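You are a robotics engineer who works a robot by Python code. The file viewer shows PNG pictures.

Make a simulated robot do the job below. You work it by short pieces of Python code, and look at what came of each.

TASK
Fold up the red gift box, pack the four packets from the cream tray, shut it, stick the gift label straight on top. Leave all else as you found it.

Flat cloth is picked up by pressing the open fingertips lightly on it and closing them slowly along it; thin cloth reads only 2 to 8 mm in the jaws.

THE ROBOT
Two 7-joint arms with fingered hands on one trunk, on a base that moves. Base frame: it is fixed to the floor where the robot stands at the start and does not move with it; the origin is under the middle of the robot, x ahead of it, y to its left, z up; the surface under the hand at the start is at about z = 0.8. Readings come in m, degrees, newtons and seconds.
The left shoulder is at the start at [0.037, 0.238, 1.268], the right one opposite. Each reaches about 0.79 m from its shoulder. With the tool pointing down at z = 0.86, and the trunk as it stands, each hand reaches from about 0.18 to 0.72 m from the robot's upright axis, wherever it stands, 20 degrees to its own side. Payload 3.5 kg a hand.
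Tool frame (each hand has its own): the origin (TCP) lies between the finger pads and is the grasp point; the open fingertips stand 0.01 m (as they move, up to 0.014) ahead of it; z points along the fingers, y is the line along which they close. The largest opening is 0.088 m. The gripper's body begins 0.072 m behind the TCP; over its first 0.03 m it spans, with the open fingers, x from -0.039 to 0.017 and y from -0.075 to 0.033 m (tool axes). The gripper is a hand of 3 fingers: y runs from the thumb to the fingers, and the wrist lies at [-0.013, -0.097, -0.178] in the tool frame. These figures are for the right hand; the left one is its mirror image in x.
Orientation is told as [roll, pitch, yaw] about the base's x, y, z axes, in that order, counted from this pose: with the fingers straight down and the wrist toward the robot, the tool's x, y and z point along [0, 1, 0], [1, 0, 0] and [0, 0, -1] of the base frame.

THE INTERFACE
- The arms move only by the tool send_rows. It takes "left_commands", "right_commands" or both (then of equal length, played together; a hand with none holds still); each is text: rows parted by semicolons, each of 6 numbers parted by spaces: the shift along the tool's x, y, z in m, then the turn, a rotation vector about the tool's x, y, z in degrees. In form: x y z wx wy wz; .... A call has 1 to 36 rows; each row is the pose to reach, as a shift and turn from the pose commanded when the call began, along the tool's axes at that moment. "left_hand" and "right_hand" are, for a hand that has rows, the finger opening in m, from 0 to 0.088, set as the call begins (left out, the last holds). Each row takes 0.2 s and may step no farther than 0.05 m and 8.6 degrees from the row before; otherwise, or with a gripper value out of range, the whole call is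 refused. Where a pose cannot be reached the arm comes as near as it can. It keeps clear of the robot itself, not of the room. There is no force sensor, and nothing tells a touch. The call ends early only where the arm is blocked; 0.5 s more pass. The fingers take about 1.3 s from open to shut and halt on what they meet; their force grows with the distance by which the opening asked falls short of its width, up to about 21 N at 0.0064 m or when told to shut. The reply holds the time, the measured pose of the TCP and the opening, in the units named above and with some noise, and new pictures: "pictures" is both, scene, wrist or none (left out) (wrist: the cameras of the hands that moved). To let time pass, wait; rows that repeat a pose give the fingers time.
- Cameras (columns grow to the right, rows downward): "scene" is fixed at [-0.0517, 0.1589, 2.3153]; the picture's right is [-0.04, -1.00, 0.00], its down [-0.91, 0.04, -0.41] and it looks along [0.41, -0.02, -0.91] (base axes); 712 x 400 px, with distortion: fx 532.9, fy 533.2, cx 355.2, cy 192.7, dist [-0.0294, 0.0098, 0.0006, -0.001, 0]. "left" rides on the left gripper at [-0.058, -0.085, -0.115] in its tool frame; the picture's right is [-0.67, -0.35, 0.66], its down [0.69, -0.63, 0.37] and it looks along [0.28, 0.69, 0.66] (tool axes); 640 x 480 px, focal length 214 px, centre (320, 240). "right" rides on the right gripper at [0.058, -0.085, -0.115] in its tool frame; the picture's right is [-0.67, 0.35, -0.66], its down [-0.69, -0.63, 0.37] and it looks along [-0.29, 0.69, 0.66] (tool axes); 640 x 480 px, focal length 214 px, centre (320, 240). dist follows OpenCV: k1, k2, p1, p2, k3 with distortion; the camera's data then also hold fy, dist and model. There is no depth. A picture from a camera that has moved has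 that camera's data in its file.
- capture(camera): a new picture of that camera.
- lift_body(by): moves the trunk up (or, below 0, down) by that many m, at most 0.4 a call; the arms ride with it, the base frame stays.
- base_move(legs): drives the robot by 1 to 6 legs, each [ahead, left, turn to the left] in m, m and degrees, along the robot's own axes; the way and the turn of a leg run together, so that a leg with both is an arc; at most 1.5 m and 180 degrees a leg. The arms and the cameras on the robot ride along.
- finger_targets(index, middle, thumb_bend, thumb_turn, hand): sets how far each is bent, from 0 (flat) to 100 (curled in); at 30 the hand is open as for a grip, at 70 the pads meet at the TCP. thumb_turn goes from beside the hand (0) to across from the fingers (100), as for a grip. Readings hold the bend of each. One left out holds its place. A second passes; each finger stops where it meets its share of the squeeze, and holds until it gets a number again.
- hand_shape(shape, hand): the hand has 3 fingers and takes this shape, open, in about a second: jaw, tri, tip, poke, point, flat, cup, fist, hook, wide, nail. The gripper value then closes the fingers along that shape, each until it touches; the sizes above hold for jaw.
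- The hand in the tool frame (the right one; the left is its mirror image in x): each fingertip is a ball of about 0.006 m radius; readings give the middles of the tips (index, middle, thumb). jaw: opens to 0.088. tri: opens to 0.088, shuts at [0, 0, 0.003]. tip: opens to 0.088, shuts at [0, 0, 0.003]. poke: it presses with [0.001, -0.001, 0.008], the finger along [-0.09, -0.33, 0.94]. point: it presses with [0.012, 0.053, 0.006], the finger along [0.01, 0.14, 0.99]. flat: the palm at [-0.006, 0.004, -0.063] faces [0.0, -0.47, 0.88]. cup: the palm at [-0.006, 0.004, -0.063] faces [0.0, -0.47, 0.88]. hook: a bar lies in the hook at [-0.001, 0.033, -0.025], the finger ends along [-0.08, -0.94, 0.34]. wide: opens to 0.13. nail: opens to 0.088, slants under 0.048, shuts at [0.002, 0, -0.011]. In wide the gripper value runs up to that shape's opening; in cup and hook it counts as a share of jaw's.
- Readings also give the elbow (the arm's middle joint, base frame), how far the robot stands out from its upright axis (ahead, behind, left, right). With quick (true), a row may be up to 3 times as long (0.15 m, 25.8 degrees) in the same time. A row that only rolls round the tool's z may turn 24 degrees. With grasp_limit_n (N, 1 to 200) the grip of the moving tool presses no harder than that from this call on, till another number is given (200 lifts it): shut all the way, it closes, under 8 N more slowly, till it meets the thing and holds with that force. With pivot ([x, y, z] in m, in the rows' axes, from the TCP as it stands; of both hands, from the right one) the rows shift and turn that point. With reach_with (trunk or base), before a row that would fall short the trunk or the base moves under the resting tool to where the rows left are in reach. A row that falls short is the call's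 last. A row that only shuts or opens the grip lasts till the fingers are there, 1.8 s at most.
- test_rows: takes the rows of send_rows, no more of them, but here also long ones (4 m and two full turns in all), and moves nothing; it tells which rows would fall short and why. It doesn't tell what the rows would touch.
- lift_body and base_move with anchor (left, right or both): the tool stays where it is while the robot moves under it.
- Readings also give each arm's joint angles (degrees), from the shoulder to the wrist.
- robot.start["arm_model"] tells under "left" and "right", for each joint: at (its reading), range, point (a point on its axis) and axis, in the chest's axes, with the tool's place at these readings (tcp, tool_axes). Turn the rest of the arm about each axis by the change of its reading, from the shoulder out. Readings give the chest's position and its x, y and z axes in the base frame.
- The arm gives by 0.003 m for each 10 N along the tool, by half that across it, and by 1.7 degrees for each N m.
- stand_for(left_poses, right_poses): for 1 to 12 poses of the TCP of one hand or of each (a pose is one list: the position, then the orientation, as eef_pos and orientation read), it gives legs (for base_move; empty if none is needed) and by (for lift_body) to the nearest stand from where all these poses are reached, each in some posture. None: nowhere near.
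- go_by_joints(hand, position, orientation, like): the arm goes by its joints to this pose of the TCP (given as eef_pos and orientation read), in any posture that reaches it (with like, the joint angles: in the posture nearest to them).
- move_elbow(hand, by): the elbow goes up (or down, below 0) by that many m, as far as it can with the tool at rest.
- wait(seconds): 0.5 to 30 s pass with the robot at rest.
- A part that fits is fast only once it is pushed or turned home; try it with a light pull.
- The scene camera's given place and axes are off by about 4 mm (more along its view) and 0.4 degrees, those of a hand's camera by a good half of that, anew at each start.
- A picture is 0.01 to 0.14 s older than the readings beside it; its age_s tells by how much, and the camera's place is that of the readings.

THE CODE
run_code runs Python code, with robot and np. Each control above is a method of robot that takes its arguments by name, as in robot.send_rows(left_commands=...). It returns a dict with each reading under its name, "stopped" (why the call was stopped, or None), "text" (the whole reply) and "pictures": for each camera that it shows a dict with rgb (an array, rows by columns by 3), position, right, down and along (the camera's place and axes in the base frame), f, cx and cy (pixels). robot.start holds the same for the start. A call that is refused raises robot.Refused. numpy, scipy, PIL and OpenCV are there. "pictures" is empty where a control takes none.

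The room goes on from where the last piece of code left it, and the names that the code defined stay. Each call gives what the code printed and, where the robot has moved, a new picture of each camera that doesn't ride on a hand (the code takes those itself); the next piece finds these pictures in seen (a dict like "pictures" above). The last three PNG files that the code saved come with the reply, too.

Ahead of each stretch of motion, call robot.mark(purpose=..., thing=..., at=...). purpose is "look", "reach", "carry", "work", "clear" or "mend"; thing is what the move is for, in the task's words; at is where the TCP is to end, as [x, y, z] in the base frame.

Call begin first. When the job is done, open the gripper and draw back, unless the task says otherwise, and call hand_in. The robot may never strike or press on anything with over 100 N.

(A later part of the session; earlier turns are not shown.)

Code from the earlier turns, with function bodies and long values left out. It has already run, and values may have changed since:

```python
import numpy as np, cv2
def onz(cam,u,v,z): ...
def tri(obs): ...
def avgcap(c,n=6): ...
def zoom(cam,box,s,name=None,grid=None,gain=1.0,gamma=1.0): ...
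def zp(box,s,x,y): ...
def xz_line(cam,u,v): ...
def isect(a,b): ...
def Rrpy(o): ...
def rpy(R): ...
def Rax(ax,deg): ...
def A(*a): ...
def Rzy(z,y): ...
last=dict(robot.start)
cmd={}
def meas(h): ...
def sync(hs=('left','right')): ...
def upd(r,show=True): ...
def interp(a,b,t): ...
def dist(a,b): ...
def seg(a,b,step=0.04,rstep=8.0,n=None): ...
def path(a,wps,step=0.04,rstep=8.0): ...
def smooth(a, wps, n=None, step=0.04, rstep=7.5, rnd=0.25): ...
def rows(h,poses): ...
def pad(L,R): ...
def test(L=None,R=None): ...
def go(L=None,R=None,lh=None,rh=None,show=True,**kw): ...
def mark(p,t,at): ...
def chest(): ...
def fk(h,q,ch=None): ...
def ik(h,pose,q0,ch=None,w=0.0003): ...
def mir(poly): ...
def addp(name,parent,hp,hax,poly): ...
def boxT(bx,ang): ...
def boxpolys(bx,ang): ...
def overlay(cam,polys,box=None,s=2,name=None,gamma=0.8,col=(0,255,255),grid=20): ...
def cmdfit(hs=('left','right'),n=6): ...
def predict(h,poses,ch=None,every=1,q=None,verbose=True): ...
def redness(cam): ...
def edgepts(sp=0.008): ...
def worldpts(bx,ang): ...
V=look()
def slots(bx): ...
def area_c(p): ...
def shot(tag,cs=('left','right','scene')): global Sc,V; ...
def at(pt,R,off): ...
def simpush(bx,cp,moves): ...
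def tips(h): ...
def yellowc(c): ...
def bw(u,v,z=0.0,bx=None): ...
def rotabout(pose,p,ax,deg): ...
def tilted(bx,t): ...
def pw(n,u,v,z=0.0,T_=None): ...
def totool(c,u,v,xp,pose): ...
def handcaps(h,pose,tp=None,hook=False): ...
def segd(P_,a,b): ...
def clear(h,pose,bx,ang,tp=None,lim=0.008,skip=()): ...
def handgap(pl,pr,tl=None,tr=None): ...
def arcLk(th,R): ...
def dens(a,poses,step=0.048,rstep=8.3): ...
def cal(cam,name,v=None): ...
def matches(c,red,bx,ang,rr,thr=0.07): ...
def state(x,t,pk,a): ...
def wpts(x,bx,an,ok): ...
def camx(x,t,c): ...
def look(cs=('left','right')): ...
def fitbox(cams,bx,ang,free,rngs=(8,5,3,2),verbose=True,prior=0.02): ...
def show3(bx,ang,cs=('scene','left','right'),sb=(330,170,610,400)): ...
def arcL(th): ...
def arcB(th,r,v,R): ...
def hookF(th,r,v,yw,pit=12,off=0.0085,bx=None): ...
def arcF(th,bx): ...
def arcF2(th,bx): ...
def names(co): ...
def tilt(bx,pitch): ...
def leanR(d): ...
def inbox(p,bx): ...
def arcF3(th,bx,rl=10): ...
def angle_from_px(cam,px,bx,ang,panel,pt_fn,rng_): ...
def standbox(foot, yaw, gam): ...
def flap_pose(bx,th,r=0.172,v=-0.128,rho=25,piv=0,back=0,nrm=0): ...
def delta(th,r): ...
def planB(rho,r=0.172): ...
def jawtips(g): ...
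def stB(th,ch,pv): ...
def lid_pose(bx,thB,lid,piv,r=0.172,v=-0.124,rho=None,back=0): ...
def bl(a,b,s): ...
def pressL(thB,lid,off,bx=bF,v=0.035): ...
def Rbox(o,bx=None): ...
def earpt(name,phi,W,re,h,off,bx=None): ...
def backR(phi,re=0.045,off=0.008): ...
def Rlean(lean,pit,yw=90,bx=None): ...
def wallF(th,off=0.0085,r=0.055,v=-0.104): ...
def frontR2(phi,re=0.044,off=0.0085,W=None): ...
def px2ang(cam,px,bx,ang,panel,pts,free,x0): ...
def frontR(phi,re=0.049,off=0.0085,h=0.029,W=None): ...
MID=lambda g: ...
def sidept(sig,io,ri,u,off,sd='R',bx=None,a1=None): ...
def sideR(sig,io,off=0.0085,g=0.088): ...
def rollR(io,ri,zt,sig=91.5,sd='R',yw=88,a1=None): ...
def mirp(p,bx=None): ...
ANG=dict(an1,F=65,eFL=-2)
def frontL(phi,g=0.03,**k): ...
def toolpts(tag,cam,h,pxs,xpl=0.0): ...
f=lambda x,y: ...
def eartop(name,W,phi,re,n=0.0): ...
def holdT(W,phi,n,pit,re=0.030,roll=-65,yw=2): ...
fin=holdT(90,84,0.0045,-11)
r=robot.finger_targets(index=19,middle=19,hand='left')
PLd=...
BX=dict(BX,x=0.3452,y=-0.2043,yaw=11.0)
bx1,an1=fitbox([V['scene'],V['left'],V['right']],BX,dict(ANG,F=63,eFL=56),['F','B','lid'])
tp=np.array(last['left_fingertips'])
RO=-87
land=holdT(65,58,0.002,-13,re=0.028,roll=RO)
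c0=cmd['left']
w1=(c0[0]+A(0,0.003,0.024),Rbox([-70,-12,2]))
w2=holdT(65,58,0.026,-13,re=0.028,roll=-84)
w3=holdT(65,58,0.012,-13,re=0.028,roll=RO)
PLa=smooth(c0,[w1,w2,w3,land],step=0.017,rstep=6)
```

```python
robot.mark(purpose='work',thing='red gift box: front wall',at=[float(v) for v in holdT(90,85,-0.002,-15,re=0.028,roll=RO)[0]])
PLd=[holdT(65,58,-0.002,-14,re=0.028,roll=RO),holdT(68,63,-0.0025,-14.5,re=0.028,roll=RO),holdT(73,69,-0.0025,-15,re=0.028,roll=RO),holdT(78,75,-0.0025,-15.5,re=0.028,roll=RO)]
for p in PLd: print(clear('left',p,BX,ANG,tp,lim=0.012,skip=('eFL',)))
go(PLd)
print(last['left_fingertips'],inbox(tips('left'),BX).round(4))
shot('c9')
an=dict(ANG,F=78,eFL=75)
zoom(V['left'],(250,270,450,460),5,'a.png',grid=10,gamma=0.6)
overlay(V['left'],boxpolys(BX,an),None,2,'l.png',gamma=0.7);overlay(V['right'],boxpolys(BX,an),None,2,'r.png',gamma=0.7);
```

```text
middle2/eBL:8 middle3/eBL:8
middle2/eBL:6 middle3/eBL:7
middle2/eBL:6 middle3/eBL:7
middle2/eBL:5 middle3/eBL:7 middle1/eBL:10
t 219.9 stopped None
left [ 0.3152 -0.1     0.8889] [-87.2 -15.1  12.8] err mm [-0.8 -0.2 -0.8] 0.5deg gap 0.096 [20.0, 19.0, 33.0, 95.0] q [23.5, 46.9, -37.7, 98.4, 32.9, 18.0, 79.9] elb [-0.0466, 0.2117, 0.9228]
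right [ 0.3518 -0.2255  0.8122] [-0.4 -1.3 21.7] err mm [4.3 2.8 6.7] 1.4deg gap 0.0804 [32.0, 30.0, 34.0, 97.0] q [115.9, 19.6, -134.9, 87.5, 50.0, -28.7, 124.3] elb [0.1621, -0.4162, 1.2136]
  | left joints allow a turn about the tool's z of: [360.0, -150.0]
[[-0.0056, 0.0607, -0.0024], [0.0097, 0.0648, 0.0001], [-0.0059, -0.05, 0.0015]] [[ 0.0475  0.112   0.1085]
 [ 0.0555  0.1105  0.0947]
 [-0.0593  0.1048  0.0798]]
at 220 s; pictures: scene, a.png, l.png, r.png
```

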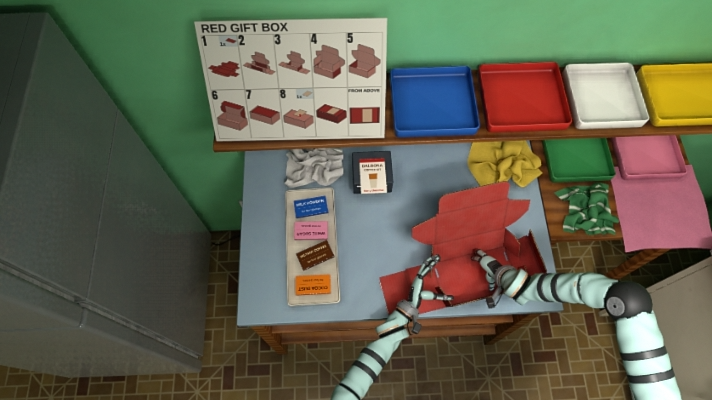

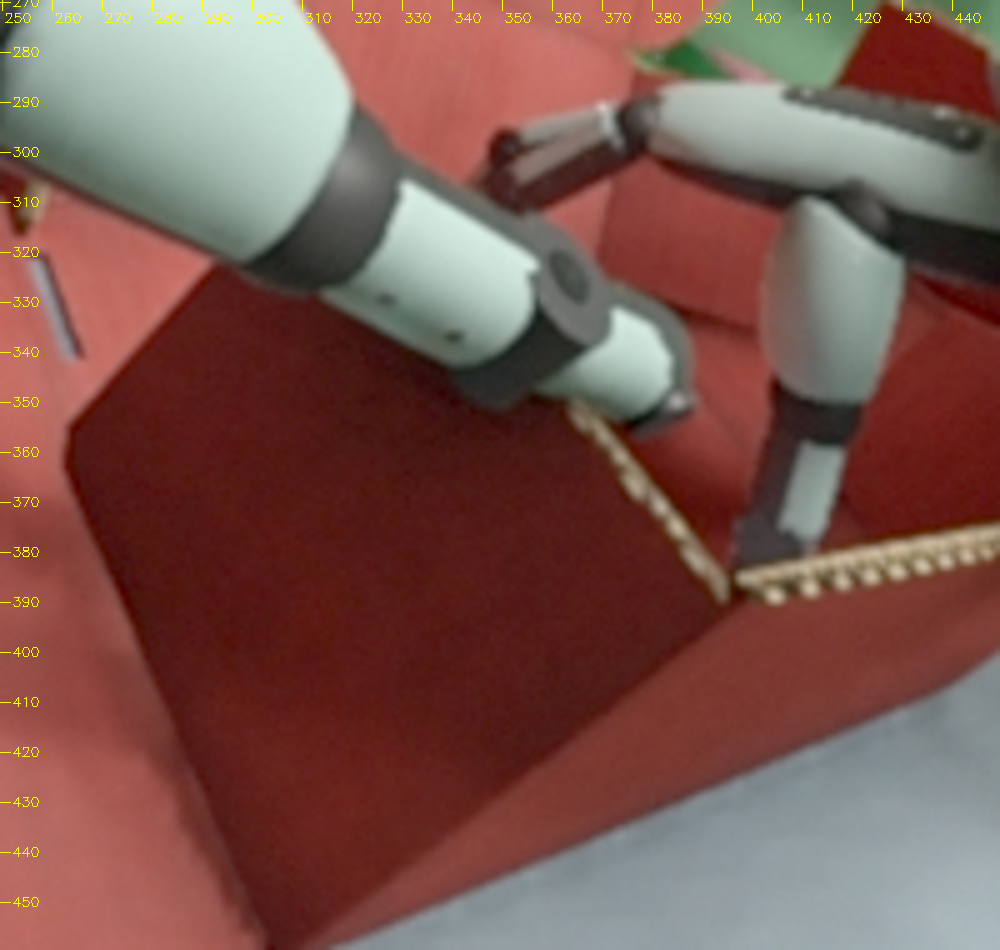

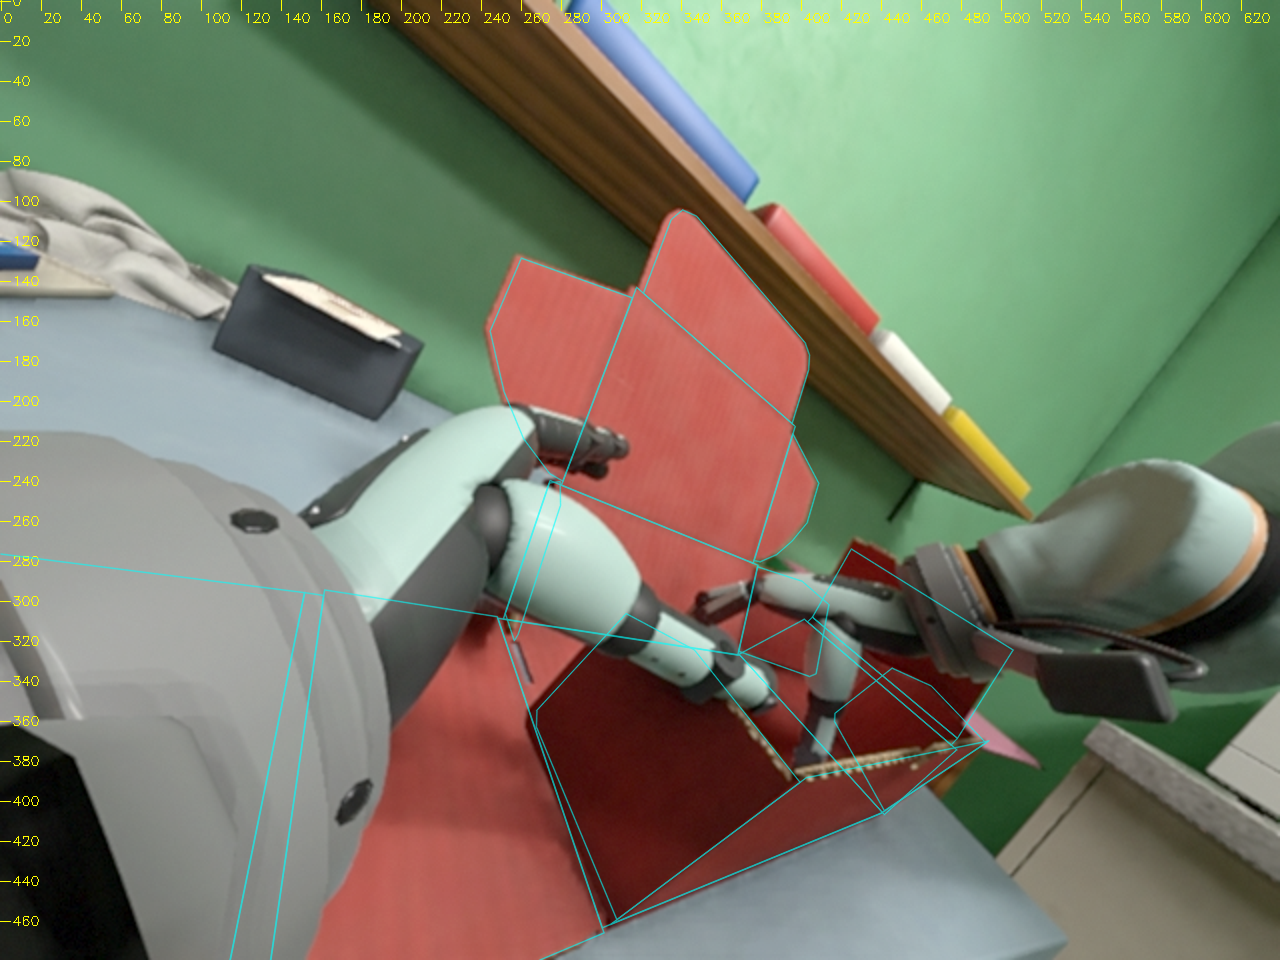

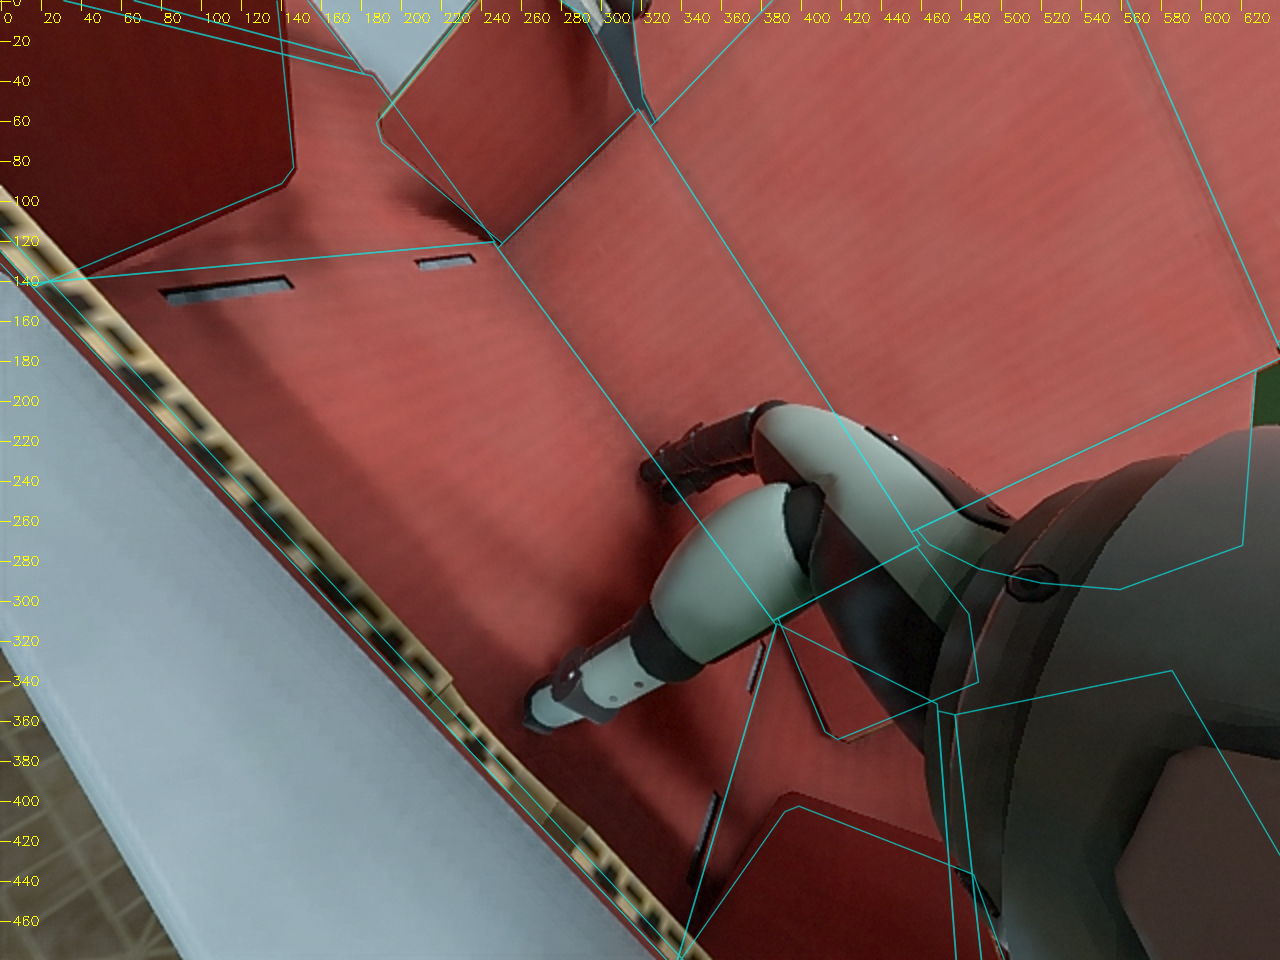

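```python
PLd=[holdT(83,79,-0.0025,-16,re=0.028,roll=RO),holdT(88,82,-0.0025,-16,re=0.028,roll=RO),holdT(90,83,-0.0025,-14.5,re=0.028,roll=RO),holdT(90,83,-0.0025,-12,re=0.028,roll=RO),holdT(90,83,-0.0025,-10.2,re=0.028,roll=RO)]
for p in PLd: print(inbox(tp@p[1].T+p[0],BX).round(4).tolist(),clear('left',p,BX,ANG,tp,lim=0.012,skip=('eFL',)))
go(PLd)
print(last['left_fingertips'],inbox(tips('left'),BX).round(4))
shot('c10')
an=dict(ANG,F=90,eFL=82)
zoom(V['left'],(230,180,450,400),5,'a.png',grid=10,gamma=0.6)
overlay(V['left'],boxpolys(BX,an),None,2,'l.png',gamma=0.7);overlay(V['right'],boxpolys(BX,an),None,2,'r.png',gamma=0.7);
```

```text
[[0.0549, 0.1103, 0.1094], [0.0631, 0.1089, 0.0957], [-0.0512, 0.1035, 0.0733]] middle2/eBL:4 middle3/eBL:6 middle1/eBL:8
[[0.0615, 0.1089, 0.1075], [0.0698, 0.1075, 0.0938], [-0.0445, 0.1021, 0.0714]] middle2/eBL:2 middle3/eBL:3 middle1/eBL:7 wrist/IL:8 wrist/TABLE:12
[[0.065, 0.1084, 0.1039], [0.0729, 0.107, 0.09], [-0.042, 0.1016, 0.0705]] middle2/eBL:-2 middle3/eBL:0 middle1/eBL:6 wrist/IL:7 wrist/TABLE:11
[[0.0663, 0.1085, 0.0994], [0.0736, 0.107, 0.0851], [-0.042, 0.1016, 0.0707]] middle2/eBL:-7 middle3/eBL:-4 middle1/eBL:5 wrist/IL:9 index2/eBL:11
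[[0.0671, 0.1085, 0.0961], [0.0739, 0.1071, 0.0816], [-0.0421, 0.1016, 0.0708]] middle2/eBL:-7 middle3/eBL:-6 middle1/eBL:5 index2/eBL:8 index3/eBL:9 wrist/IL:11
t 222.7 stopped None
left [ 0.3336 -0.0998  0.8823] [-87.1 -10.2  13. ] err mm [-0.   0.4  0.9] 0.1deg gap 0.0956 [20.0, 19.0, 33.0, 95.0] q [26.7, 46.9, -39.6, 95.5, 36.0, 15.4, 83.7] elb [-0.0325, 0.2081, 0.9295]
right [ 0.3515 -0.2256  0.8121] [-0.3 -1.1 21.8] err mm [4.  2.7 6.6] 1.1deg gap 0.0807 [32.0, 30.0, 34.0, 97.0] q [115.9, 19.6, -134.9, 87.5, 50.1, -28.6, 124.2] elb [0.1633, -0.4194, 1.2157]
  | left joints allow a turn about the tool's z of: [110.0, -150.0]
[[-0.0056, 0.0607, -0.0024], [0.0091, 0.0652, 0.0005], [-0.0052, -0.0501, 0.0017]] [[ 0.0672  0.109   0.097 ]
 [ 0.0743  0.1071  0.0832]
 [-0.0416  0.1011  0.0768]]
at 223 s; pictures: scene, a.png, l.png, r.png
```

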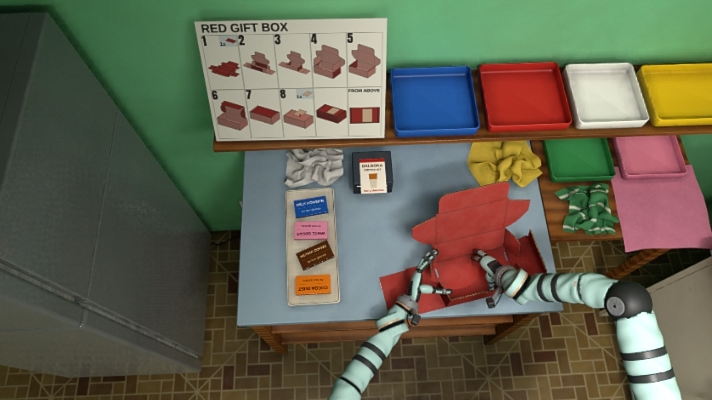

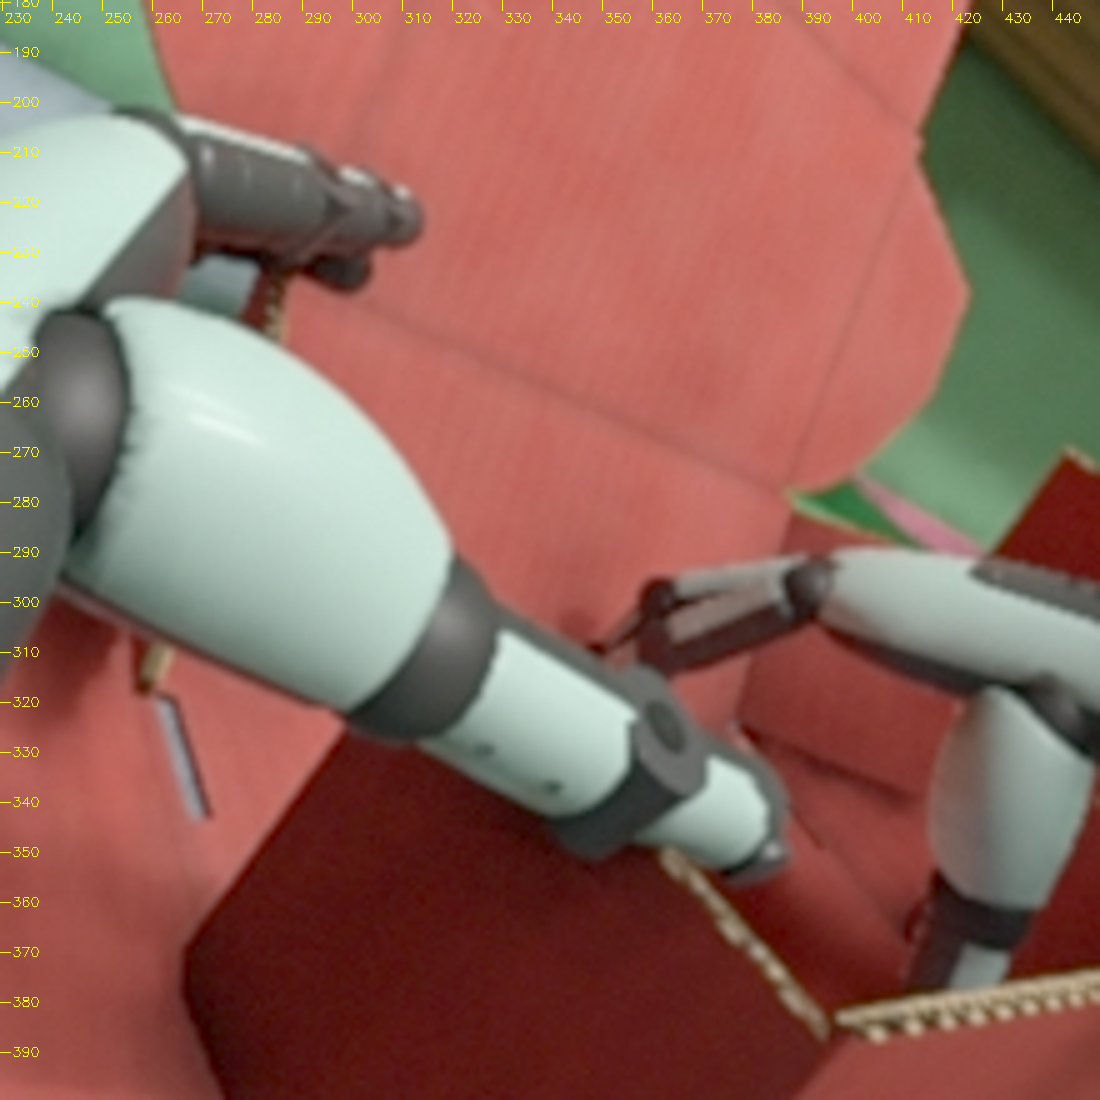

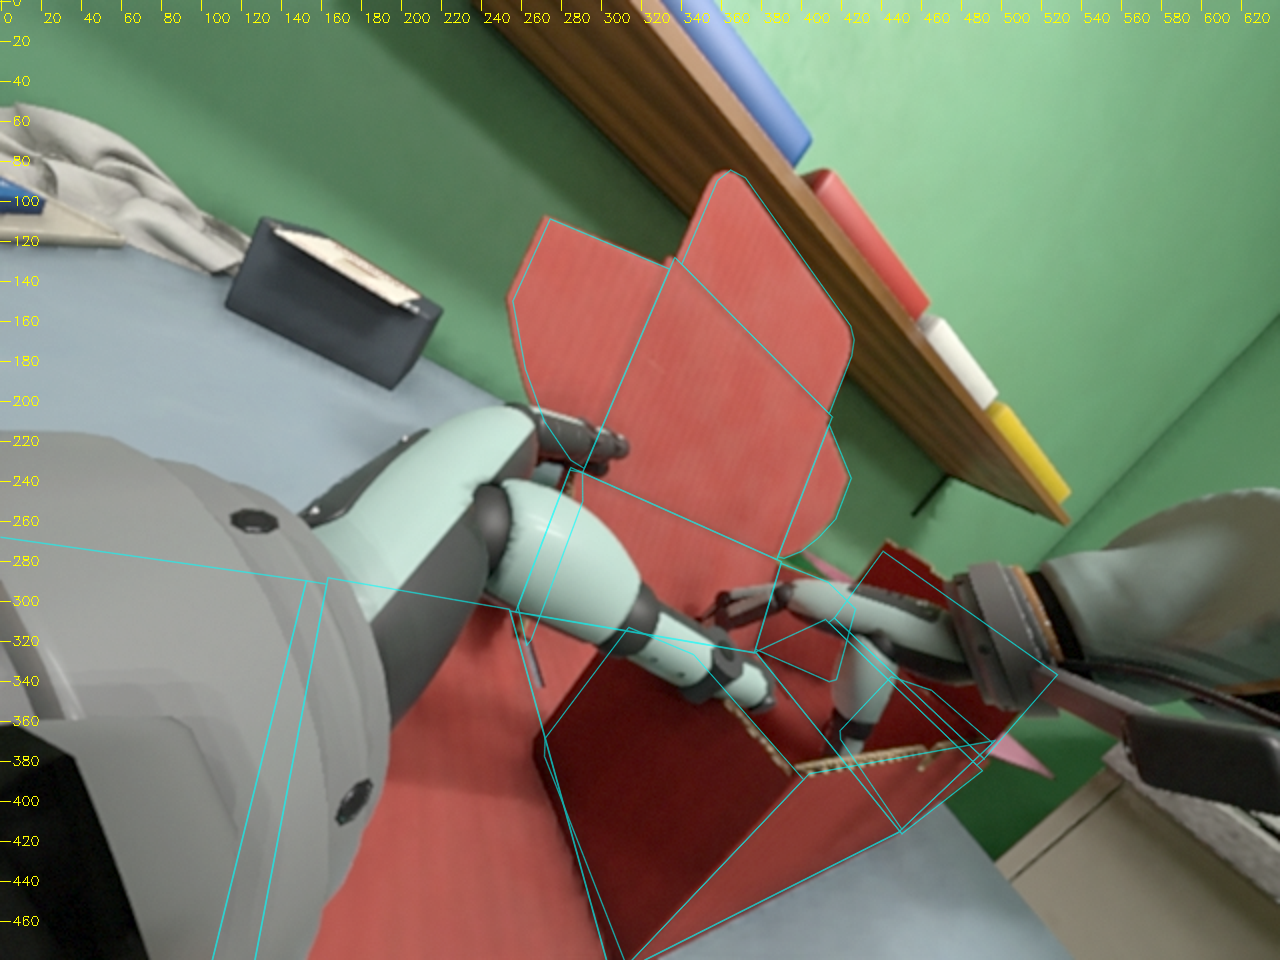

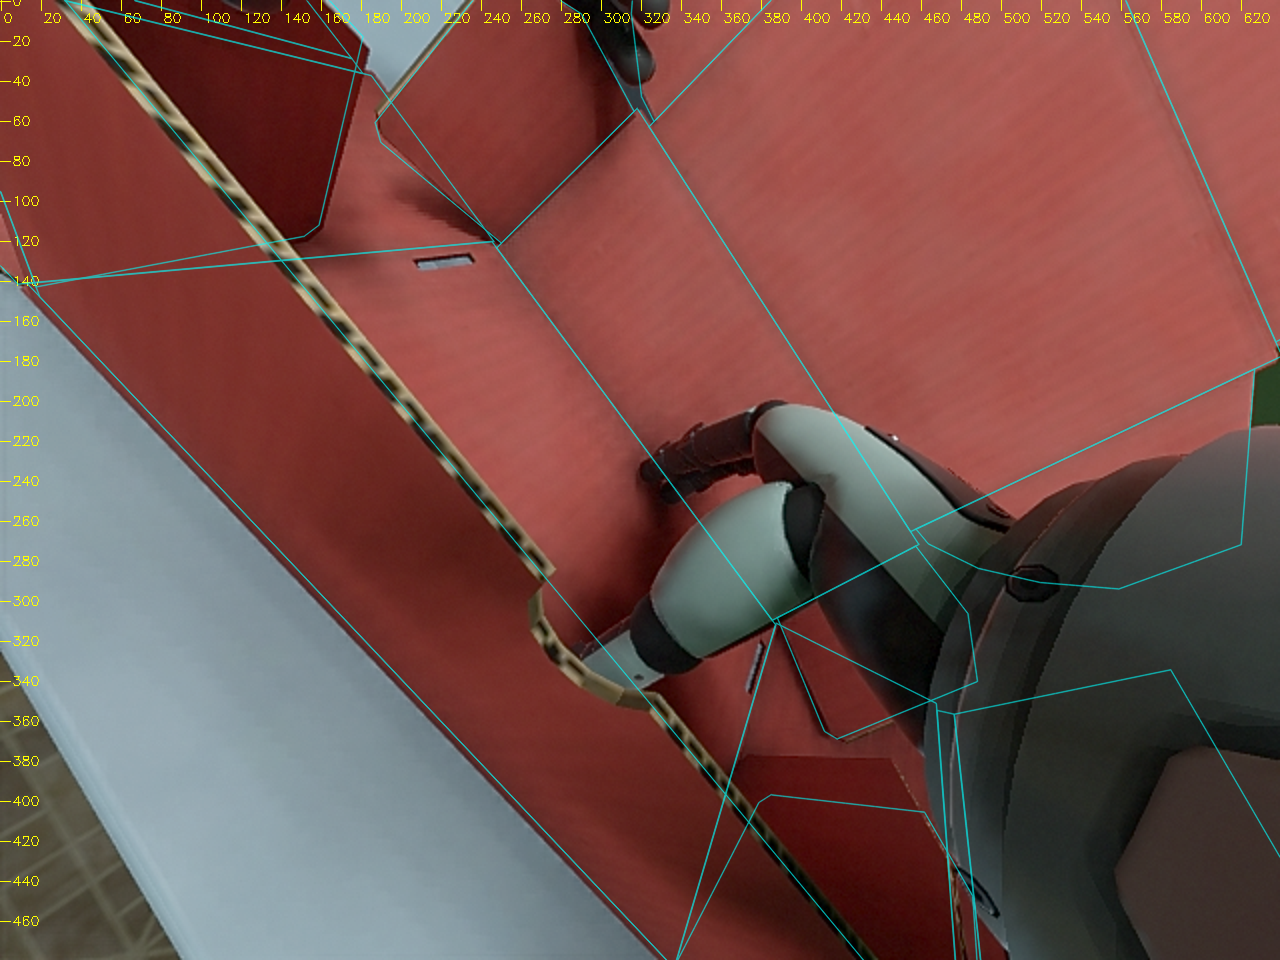

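```python
ANG.update(F=91,eFL=81)
p=holdT(90,83,-0.003,-8.0,re=0.028,roll=RO)
robot.mark(purpose='work',thing='red gift box: back wall',at=[float(v) for v in p[0]])
go([p]);print(last['left_fingertips'])
r=robot.finger_targets(index=53,middle=53,hand='left');upd(r)
print(last['left_fingertips'],inbox(tips('left'),BX).round(4))
shot('c11')
bx1,an1=fitbox([V['scene'],V['left'],V['right']],BX,dict(ANG,B=86,eBL=80),['B','F','lid'],rngs=(14,8,5,3,2))
show3(bx1,an1)
```

```text
t 224.0 stopped None
left [ 0.3344 -0.1004  0.8814] [-87.   -8.4  13.1] err mm [ 0.5 -0.2  2.3] 0.4deg gap 0.0955 [20.0, 19.0, 33.0, 96.0] q [26.7, 47.1, -39.5, 95.9, 37.3, 13.9, 84.7] elb [-0.0338, 0.208, 0.9315]
right [ 0.3513 -0.2256  0.8121] [-0.4 -1.2 21.8] err mm [3.8 2.7 6.6] 1.3deg gap 0.0774 [32.0, 30.0, 38.0, 98.0] q [115.8, 19.6, -135.0, 87.5, 50.0, -28.6, 124.2] elb [0.1619, -0.4175, 1.2149]
  | left joints allow a turn about the tool's z of: [110.0, -150.0]
[[-0.0056, 0.0607, -0.0024], [0.0073, 0.0662, -0.0006], [-0.005, -0.0503, 0.0005]]
t 225.4 stopped None
left [ 0.3335 -0.0993  0.8844] [-87.   -9.1  13.1] err mm [-0.4  0.9  5.3] 1.1deg gap 0.075 [36.0, 48.0, 34.0, 96.0] q [26.7, 47.0, -39.3, 96.0, 37.0, 14.1, 84.3] elb [-0.0338, 0.208, 0.9315]
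right [ 0.3511 -0.2257  0.8123] [-0.4 -1.1 21.8] err mm [3.6 2.6 6.8] 1.2deg gap 0.0855 [32.0, 30.0, 30.0, 97.0] q [115.8, 19.5, -135.1, 87.3, 50.2, -28.4, 124.0] elb [0.1619, -0.4175, 1.2149]
[[-0.0063, 0.0403, 0.0045], [0.009, 0.0306, 0.0046], [-0.0032, -0.0501, 0.0016]] [[ 0.0475  0.1019  0.0951]
 [ 0.0404  0.1023  0.0784]
 [-0.0413  0.1017  0.0778]]
fit {'x': 0.3452, 'y': -0.2043, 'z': 0.8017, 'yaw': 11.0} {'B': 85.2, 'lid': 3.5, 'F': 89.9, 'eBR': 72.0, 'eFR': 72.0, 'eBL': 80.0, 'eFL': 81.0, 'SR': 38.0, 'spR': 27.0, 'IR': 42.0} n [173, 131, 6] med 0.46
at 225 s; pictures: scene, a.png, l.png, r.png
```

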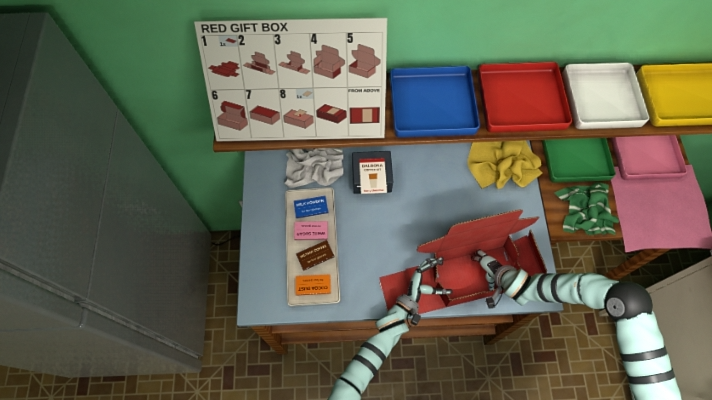

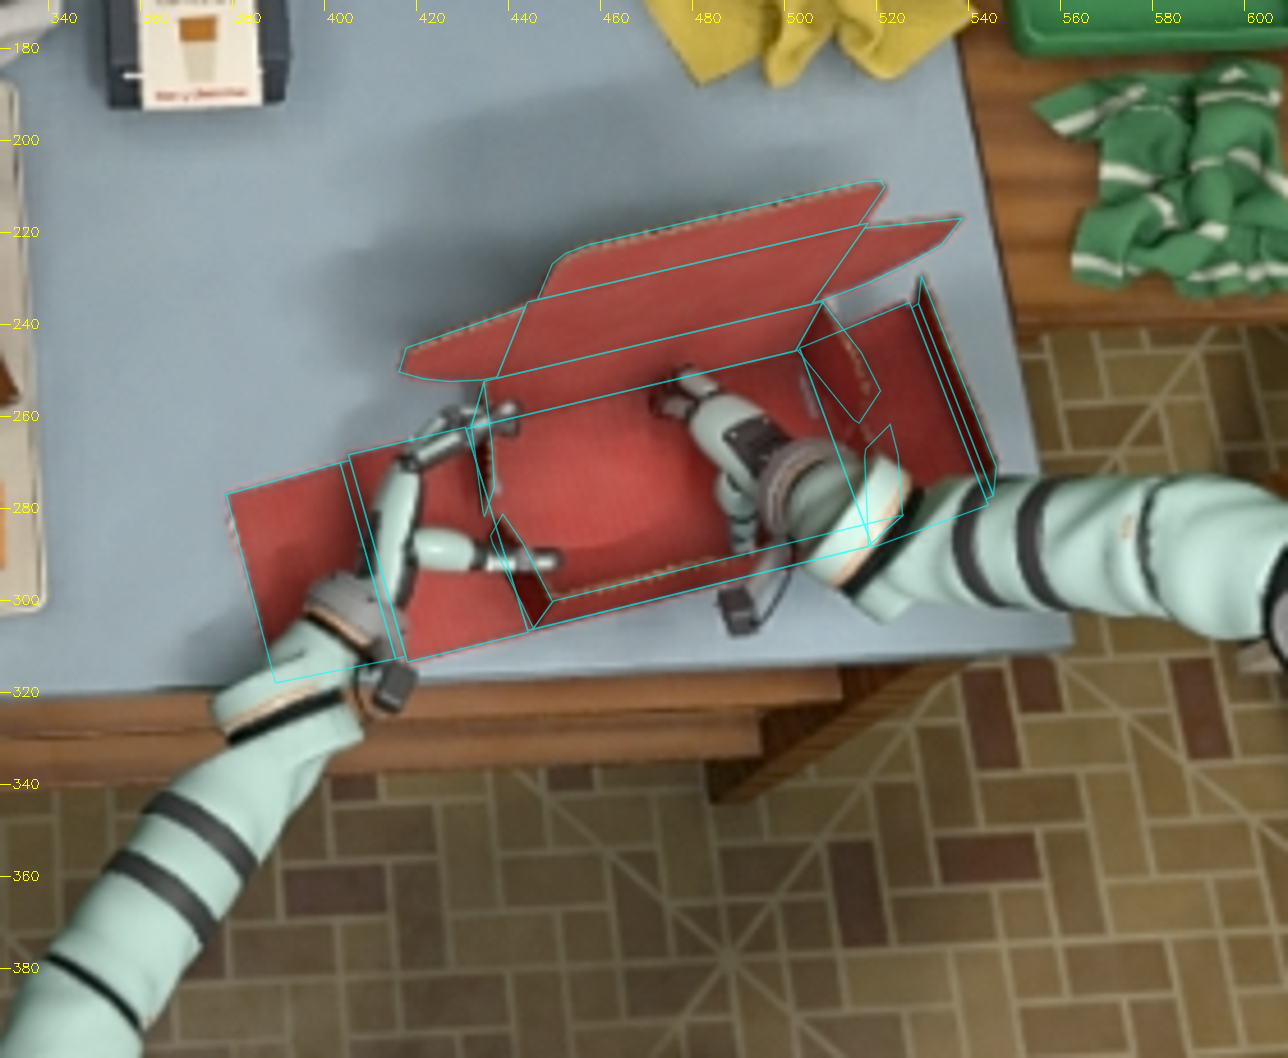

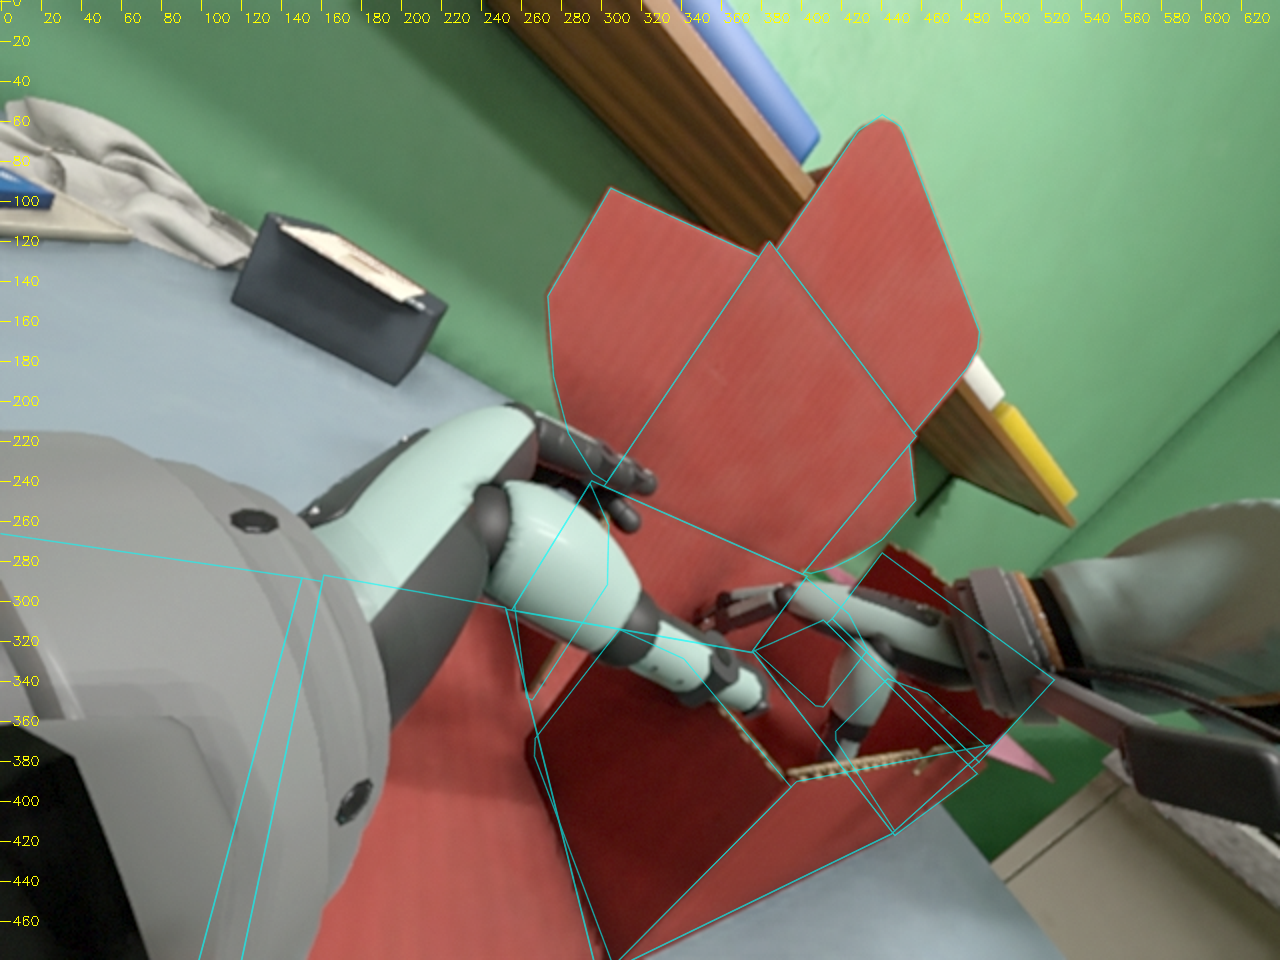

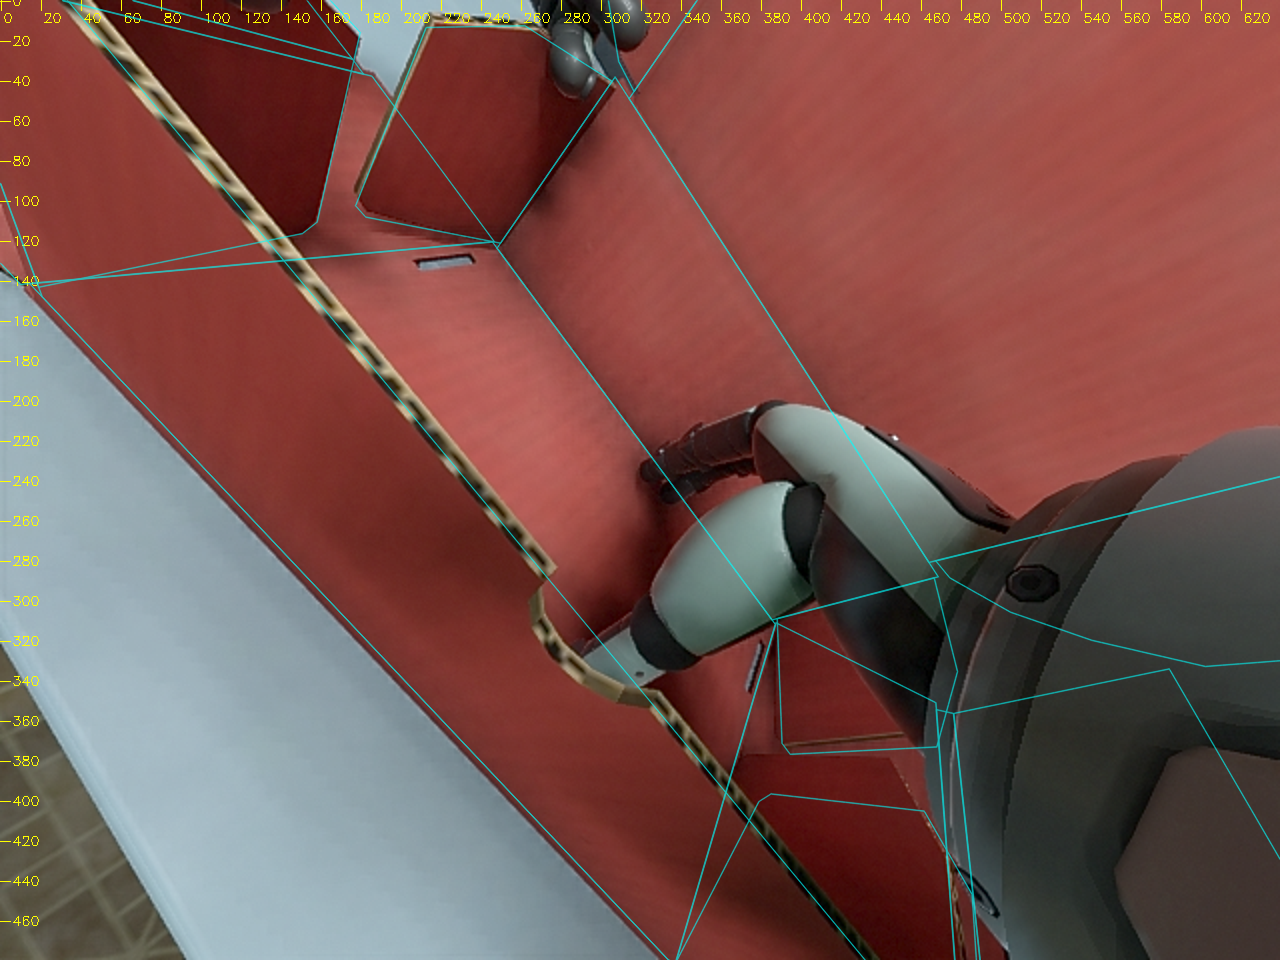

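```python
r=robot.finger_targets(index=50,middle=55,hand='left');upd(r)
print(last['left_fingertips'],inbox(tips('left'),BX).round(4))
shot('c12')
bx1,an1=fitbox([V['scene'],V['left'],V['right']],BX,dict(ANG,B=87,eBL=80,lid=3.5,eFR=88),['B','F','lid'],rngs=(8,5,3,2))
show3(bx1,an1,cs=('left','right'))
zoom(V['scene'],(480,200,580,320),8,'a.png',grid=10,gamma=0.7);
```

```text
t 226.4 stopped None
left [ 0.3323 -0.0991  0.8834] [-87.1  -8.4  13. ] err mm [-1.6  1.1  4.3] 0.4deg gap 0.074 [40.0, 53.0, 34.0, 95.0] q [26.7, 47.1, -39.4, 96.1, 37.3, 13.8, 84.7] elb [-0.0338, 0.208, 0.9315]
right [ 0.3513 -0.2257  0.812 ] [-0.3 -1.1 21.7] err mm [3.8 2.6 6.5] 1.2deg gap 0.0801 [32.0, 30.0, 34.0, 97.0] q [115.9, 19.4, -135.1, 87.3, 50.2, -28.3, 123.9] elb [0.1619, -0.4175, 1.2149]
[[-0.0047, 0.0365, 0.0049], [0.0084, 0.0252, 0.0044], [-0.0051, -0.0516, 0.0015]] [[ 0.043   0.1018  0.0914]
 [ 0.0337  0.1027  0.0769]
 [-0.0443  0.1022  0.0791]]
fit {'x': 0.3452, 'y': -0.2043, 'z': 0.8017, 'yaw': 11.0} {'B': 88.9, 'lid': 4.7, 'F': 90.9, 'eBR': 72.0, 'eFR': 88.0, 'eBL': 80.0, 'eFL': 81.0, 'SR': 38.0, 'spR': 27.0, 'IR': 42.0} n [178, 64, 6] med 0.39
at 227 s; pictures: scene, l.png, r.png, a.png
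```

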